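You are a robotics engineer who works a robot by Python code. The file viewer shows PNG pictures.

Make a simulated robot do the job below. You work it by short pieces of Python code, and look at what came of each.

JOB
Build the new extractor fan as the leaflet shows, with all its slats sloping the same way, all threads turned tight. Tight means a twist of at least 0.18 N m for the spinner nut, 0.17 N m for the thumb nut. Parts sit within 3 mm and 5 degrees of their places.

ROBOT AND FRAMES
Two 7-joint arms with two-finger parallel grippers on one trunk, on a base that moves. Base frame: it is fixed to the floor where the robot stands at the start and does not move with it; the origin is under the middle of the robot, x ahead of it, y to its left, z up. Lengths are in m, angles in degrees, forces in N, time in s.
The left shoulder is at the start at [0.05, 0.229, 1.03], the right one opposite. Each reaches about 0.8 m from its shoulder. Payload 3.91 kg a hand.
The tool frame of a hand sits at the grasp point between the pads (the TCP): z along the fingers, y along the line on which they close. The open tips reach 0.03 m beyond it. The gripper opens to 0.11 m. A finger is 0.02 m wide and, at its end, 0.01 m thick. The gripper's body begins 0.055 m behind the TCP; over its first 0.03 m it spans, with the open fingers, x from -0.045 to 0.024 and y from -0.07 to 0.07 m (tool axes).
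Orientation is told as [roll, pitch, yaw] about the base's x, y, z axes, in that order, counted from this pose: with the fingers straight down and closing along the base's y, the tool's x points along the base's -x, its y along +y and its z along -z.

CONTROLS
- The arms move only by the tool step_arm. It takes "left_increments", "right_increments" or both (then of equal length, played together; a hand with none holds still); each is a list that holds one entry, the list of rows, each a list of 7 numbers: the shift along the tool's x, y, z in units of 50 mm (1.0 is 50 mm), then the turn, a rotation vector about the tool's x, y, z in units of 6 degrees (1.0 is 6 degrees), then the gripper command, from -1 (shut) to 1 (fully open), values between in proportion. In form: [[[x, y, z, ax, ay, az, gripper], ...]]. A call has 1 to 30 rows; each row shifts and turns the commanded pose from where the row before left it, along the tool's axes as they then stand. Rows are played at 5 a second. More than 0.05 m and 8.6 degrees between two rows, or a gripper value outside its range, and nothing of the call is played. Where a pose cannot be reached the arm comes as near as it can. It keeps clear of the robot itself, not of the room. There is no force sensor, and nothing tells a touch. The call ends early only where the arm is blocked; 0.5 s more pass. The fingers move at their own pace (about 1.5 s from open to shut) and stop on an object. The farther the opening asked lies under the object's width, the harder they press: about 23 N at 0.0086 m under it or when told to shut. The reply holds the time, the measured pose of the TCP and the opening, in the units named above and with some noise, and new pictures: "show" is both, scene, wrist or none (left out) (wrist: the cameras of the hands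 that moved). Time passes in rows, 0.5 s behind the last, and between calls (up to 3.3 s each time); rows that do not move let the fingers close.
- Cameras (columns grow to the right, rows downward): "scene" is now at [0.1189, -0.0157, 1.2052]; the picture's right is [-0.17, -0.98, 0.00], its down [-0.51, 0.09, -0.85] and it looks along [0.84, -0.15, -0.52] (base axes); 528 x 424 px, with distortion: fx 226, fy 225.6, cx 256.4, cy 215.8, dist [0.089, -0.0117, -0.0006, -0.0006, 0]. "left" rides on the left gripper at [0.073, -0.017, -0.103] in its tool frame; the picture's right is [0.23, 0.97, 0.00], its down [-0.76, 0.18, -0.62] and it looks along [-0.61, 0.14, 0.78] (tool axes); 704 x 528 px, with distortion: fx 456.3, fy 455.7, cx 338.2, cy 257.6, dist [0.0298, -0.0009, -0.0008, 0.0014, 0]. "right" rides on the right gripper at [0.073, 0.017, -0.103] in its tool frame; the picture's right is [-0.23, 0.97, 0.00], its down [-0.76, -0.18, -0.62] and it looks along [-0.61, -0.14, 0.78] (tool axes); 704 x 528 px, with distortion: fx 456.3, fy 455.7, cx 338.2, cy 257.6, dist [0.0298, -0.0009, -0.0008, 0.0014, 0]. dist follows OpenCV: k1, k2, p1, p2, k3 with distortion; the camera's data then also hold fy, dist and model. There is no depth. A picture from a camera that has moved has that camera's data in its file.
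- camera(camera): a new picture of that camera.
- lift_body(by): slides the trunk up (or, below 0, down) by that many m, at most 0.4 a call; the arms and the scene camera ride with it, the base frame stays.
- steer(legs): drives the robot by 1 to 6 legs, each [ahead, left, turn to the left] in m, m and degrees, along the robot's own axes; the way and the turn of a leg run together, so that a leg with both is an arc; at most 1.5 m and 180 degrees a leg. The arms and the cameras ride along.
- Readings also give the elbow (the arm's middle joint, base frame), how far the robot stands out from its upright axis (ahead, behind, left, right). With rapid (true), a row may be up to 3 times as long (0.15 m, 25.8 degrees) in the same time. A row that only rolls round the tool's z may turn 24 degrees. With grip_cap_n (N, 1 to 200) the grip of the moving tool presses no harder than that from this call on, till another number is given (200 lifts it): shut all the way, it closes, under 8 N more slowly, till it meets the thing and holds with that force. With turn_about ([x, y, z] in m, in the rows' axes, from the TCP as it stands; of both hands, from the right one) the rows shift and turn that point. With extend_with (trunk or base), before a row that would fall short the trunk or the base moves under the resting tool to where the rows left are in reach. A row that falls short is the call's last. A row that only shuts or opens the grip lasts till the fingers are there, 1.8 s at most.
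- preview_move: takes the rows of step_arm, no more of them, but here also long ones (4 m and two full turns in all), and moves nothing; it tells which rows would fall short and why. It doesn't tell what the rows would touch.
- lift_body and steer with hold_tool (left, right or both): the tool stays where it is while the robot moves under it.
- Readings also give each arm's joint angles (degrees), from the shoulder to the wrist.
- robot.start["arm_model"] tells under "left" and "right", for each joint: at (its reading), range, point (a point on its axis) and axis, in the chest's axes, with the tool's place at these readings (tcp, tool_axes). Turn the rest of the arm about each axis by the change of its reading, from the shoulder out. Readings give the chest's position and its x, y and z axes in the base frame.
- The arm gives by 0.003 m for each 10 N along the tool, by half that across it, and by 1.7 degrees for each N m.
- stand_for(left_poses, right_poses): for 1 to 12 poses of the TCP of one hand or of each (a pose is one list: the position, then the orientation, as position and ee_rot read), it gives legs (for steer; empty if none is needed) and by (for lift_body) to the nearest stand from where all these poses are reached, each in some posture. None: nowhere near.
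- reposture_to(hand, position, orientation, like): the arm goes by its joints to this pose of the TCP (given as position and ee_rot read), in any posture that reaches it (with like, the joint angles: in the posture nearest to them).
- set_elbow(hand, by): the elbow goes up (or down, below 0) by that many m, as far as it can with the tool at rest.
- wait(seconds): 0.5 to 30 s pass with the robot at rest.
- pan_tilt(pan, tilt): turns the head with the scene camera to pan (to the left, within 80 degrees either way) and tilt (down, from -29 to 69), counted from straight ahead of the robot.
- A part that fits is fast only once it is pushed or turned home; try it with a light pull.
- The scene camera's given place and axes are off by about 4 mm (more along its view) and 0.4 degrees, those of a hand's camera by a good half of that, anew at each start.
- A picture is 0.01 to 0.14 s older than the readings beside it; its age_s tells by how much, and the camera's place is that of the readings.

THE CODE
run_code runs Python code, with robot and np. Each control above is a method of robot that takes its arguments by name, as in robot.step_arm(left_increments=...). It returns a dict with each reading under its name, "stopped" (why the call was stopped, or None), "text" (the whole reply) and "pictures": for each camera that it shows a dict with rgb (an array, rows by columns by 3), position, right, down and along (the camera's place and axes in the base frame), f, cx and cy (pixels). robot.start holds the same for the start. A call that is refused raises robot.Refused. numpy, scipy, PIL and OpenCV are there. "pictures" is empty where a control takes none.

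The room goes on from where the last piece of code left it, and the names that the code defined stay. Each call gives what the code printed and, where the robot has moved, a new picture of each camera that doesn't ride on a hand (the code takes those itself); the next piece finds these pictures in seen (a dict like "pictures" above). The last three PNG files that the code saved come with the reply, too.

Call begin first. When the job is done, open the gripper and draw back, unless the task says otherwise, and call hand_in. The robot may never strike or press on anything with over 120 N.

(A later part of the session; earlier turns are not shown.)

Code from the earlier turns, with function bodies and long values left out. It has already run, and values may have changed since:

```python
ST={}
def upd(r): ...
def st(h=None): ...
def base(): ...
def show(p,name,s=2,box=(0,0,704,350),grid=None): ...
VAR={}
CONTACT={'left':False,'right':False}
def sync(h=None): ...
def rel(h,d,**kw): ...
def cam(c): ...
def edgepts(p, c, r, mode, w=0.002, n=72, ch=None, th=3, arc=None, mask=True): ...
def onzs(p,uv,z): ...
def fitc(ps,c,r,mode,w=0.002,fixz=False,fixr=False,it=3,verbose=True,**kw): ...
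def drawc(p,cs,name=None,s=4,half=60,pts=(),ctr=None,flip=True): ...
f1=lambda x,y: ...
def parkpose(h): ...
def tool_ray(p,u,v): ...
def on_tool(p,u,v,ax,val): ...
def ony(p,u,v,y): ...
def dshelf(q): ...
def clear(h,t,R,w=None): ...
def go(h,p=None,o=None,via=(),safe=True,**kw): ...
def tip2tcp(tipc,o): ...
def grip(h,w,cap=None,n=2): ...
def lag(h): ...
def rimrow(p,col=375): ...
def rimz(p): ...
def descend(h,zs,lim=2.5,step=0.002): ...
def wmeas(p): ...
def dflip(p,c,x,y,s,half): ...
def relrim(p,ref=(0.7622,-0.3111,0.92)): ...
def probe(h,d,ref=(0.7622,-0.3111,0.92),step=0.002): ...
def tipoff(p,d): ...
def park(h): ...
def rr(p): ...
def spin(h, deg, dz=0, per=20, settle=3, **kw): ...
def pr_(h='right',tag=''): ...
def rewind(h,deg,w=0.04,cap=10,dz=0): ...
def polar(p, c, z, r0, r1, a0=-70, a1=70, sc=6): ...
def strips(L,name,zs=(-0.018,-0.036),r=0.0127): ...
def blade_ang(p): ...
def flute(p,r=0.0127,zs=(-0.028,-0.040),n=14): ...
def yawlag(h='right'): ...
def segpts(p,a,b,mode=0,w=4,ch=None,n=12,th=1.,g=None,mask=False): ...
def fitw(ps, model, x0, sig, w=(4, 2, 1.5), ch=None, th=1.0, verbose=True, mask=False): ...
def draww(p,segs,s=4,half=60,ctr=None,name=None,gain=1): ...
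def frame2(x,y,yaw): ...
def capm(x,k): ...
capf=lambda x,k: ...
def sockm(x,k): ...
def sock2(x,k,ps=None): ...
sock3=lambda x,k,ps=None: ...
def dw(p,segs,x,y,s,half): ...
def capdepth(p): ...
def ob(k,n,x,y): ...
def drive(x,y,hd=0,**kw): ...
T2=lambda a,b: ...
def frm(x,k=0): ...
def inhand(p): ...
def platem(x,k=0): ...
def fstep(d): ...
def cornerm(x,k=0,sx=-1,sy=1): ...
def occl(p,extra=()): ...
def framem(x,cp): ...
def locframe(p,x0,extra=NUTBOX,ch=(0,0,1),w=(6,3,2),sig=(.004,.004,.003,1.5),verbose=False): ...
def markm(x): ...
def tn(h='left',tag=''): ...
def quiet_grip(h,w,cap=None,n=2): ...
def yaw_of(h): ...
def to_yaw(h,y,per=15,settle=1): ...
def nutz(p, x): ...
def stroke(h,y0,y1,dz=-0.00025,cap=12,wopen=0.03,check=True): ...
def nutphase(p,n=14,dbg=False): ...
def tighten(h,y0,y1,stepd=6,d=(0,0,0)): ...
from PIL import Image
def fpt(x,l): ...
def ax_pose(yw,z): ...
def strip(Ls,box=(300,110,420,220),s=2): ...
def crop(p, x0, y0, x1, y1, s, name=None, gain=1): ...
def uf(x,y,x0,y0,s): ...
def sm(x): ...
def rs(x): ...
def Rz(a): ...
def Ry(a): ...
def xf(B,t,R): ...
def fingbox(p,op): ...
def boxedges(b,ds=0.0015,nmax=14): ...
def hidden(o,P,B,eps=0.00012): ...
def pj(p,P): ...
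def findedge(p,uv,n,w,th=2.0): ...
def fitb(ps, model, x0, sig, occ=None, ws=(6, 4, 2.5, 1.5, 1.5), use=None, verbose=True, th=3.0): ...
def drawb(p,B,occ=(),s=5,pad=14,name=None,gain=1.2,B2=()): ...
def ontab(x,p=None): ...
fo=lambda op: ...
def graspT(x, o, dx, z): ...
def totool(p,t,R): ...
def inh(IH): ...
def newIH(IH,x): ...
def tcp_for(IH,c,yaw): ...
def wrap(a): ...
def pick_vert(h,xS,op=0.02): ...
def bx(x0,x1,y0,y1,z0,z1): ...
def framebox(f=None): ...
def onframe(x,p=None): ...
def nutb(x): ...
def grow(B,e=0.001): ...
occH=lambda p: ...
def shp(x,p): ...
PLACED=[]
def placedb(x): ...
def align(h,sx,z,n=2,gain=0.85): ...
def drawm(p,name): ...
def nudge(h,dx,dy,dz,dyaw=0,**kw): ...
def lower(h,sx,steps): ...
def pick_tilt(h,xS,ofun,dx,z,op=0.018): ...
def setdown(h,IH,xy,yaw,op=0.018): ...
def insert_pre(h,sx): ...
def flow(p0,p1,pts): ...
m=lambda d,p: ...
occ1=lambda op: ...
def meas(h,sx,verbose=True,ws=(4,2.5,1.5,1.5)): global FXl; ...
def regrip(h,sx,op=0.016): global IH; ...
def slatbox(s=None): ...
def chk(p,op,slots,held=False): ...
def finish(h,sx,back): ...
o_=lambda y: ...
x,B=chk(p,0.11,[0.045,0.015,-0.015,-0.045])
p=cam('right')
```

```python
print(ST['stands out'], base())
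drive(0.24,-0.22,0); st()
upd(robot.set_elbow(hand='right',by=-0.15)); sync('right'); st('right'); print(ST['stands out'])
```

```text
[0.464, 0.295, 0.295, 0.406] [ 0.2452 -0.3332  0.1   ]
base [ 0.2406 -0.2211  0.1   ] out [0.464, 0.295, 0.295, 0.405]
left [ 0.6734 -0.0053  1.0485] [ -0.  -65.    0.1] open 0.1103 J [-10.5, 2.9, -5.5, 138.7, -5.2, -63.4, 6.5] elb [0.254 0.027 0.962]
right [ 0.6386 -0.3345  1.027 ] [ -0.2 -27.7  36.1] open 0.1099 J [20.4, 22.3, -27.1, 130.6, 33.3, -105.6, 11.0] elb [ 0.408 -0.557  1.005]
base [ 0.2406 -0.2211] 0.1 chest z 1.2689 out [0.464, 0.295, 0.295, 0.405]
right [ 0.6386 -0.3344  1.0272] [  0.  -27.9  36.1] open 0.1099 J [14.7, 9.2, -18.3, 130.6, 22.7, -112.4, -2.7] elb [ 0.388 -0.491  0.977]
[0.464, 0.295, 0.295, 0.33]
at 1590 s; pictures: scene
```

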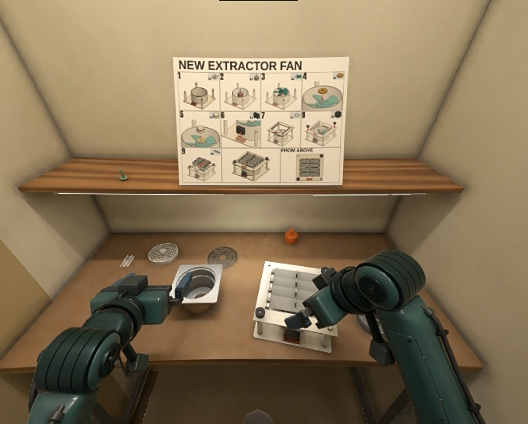

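```python
go('right',[0.655,-0.43,1.05],[0,-55,5]); park('right')
drive(0.14,-0.20,0); st()
q=cam('scene'); Image.fromarray(q['rgb']).crop((90,130,450,350)).resize((1440,880),Image.BICUBIC).save('a.png')
Image.fromarray(robot.start['pictures']['scene']['rgb']).resize((1056,848),Image.BICUBIC).save('b.png')
```

```text
right [ 0.6542 -0.4296  1.0497] [ -0.3 -55.    5.3] res [-0.7  0.4 -0.2] [-0.2 -0.   0. ] open 0.1099 J [ -6  10  -5 142   4 -80   7] elb [ 0.28 -0.5   0.96]
right [ 0.6692 -0.4306  1.0515] [ -0.5 -64.6   0.5] open 0.1099 J [-10.4, 6.9, -6.4, 139.6, -5.0, -64.5, 10.3] elb [ 0.256 -0.482  0.961]
[0.464, 0.295, 0.295, 0.315]
base [ 0.1369 -0.1935  0.    ] out [0.464, 0.295, 0.295, 0.315]
left [0.5722 0.0146 1.0495] [  0. -65.   0.] open 0.1103 J [-10.4, 2.9, -5.5, 138.8, -5.2, -63.5, 6.4] elb [0.152 0.043 0.963]
right [ 0.5699 -0.4124  1.0497] [ -0.5 -64.8   0.2] open 0.1099 J [-10.4, 6.9, -6.4, 139.5, -5.0, -64.4, 10.4] elb [ 0.152 -0.461  0.962]
base [ 0.1369 -0.1935] 0.0 chest z 1.2689 out [0.464, 0.295, 0.295, 0.315]
at 1597 s; pictures: scene, a.png, b.png
```

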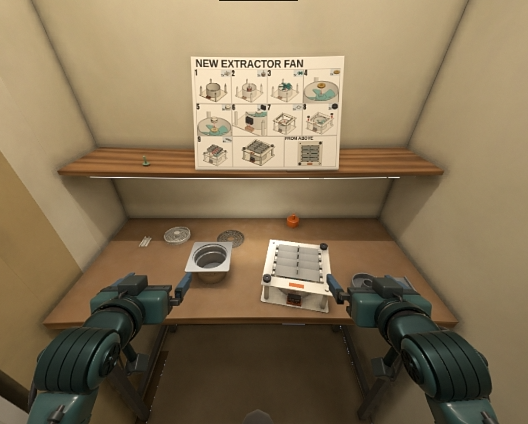

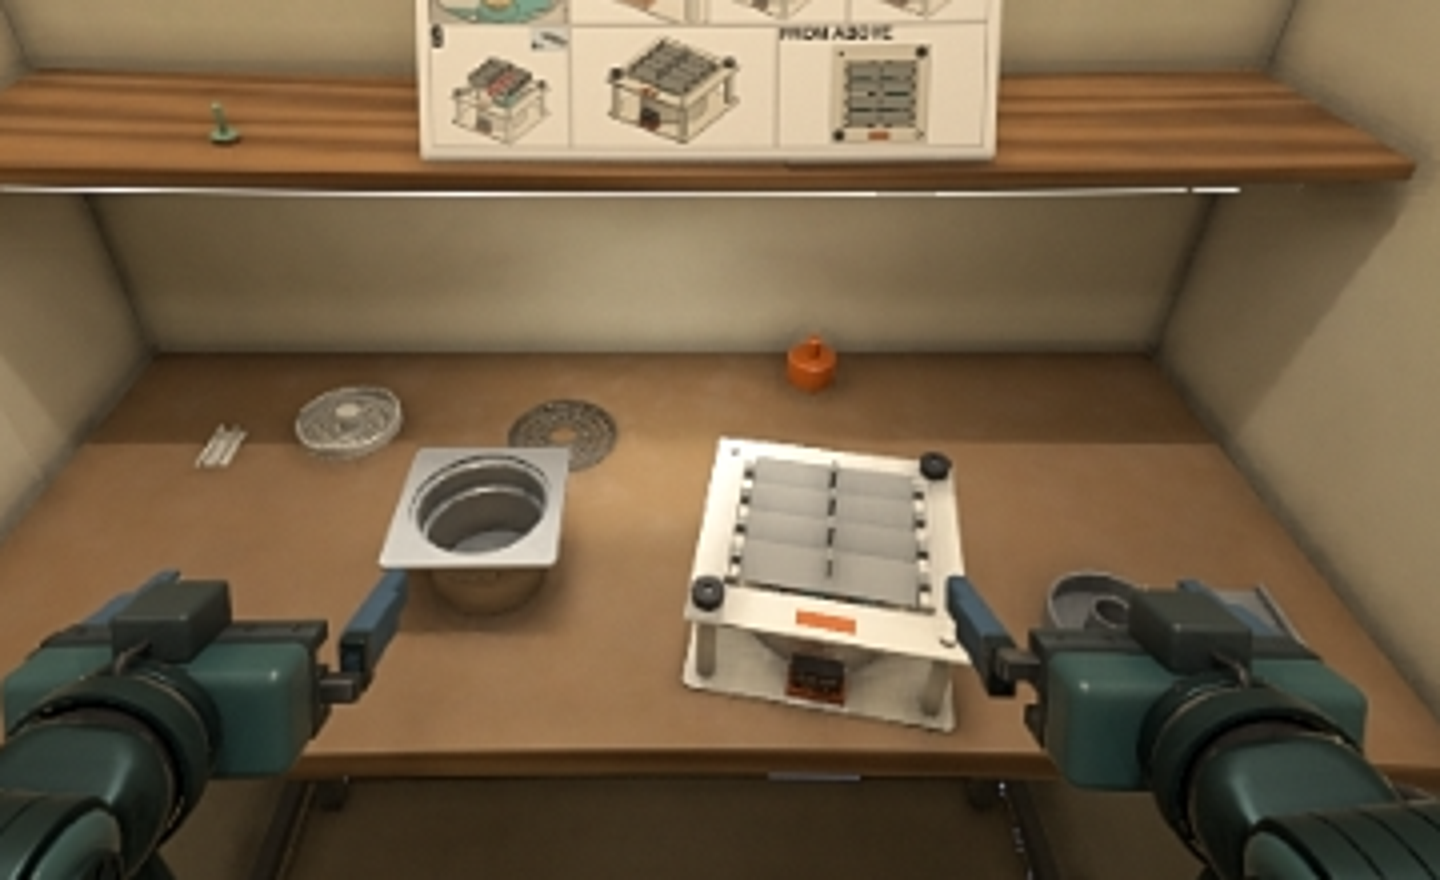

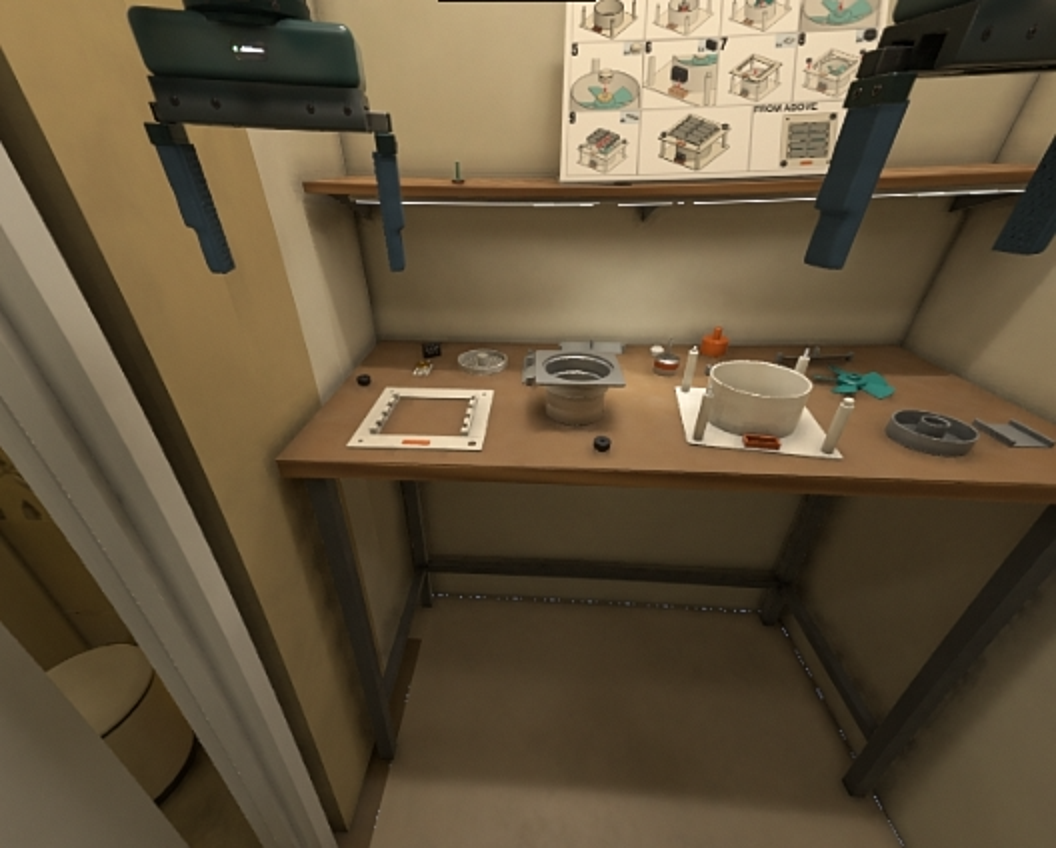

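Request:
hand_in()

```text
Handed in.
```

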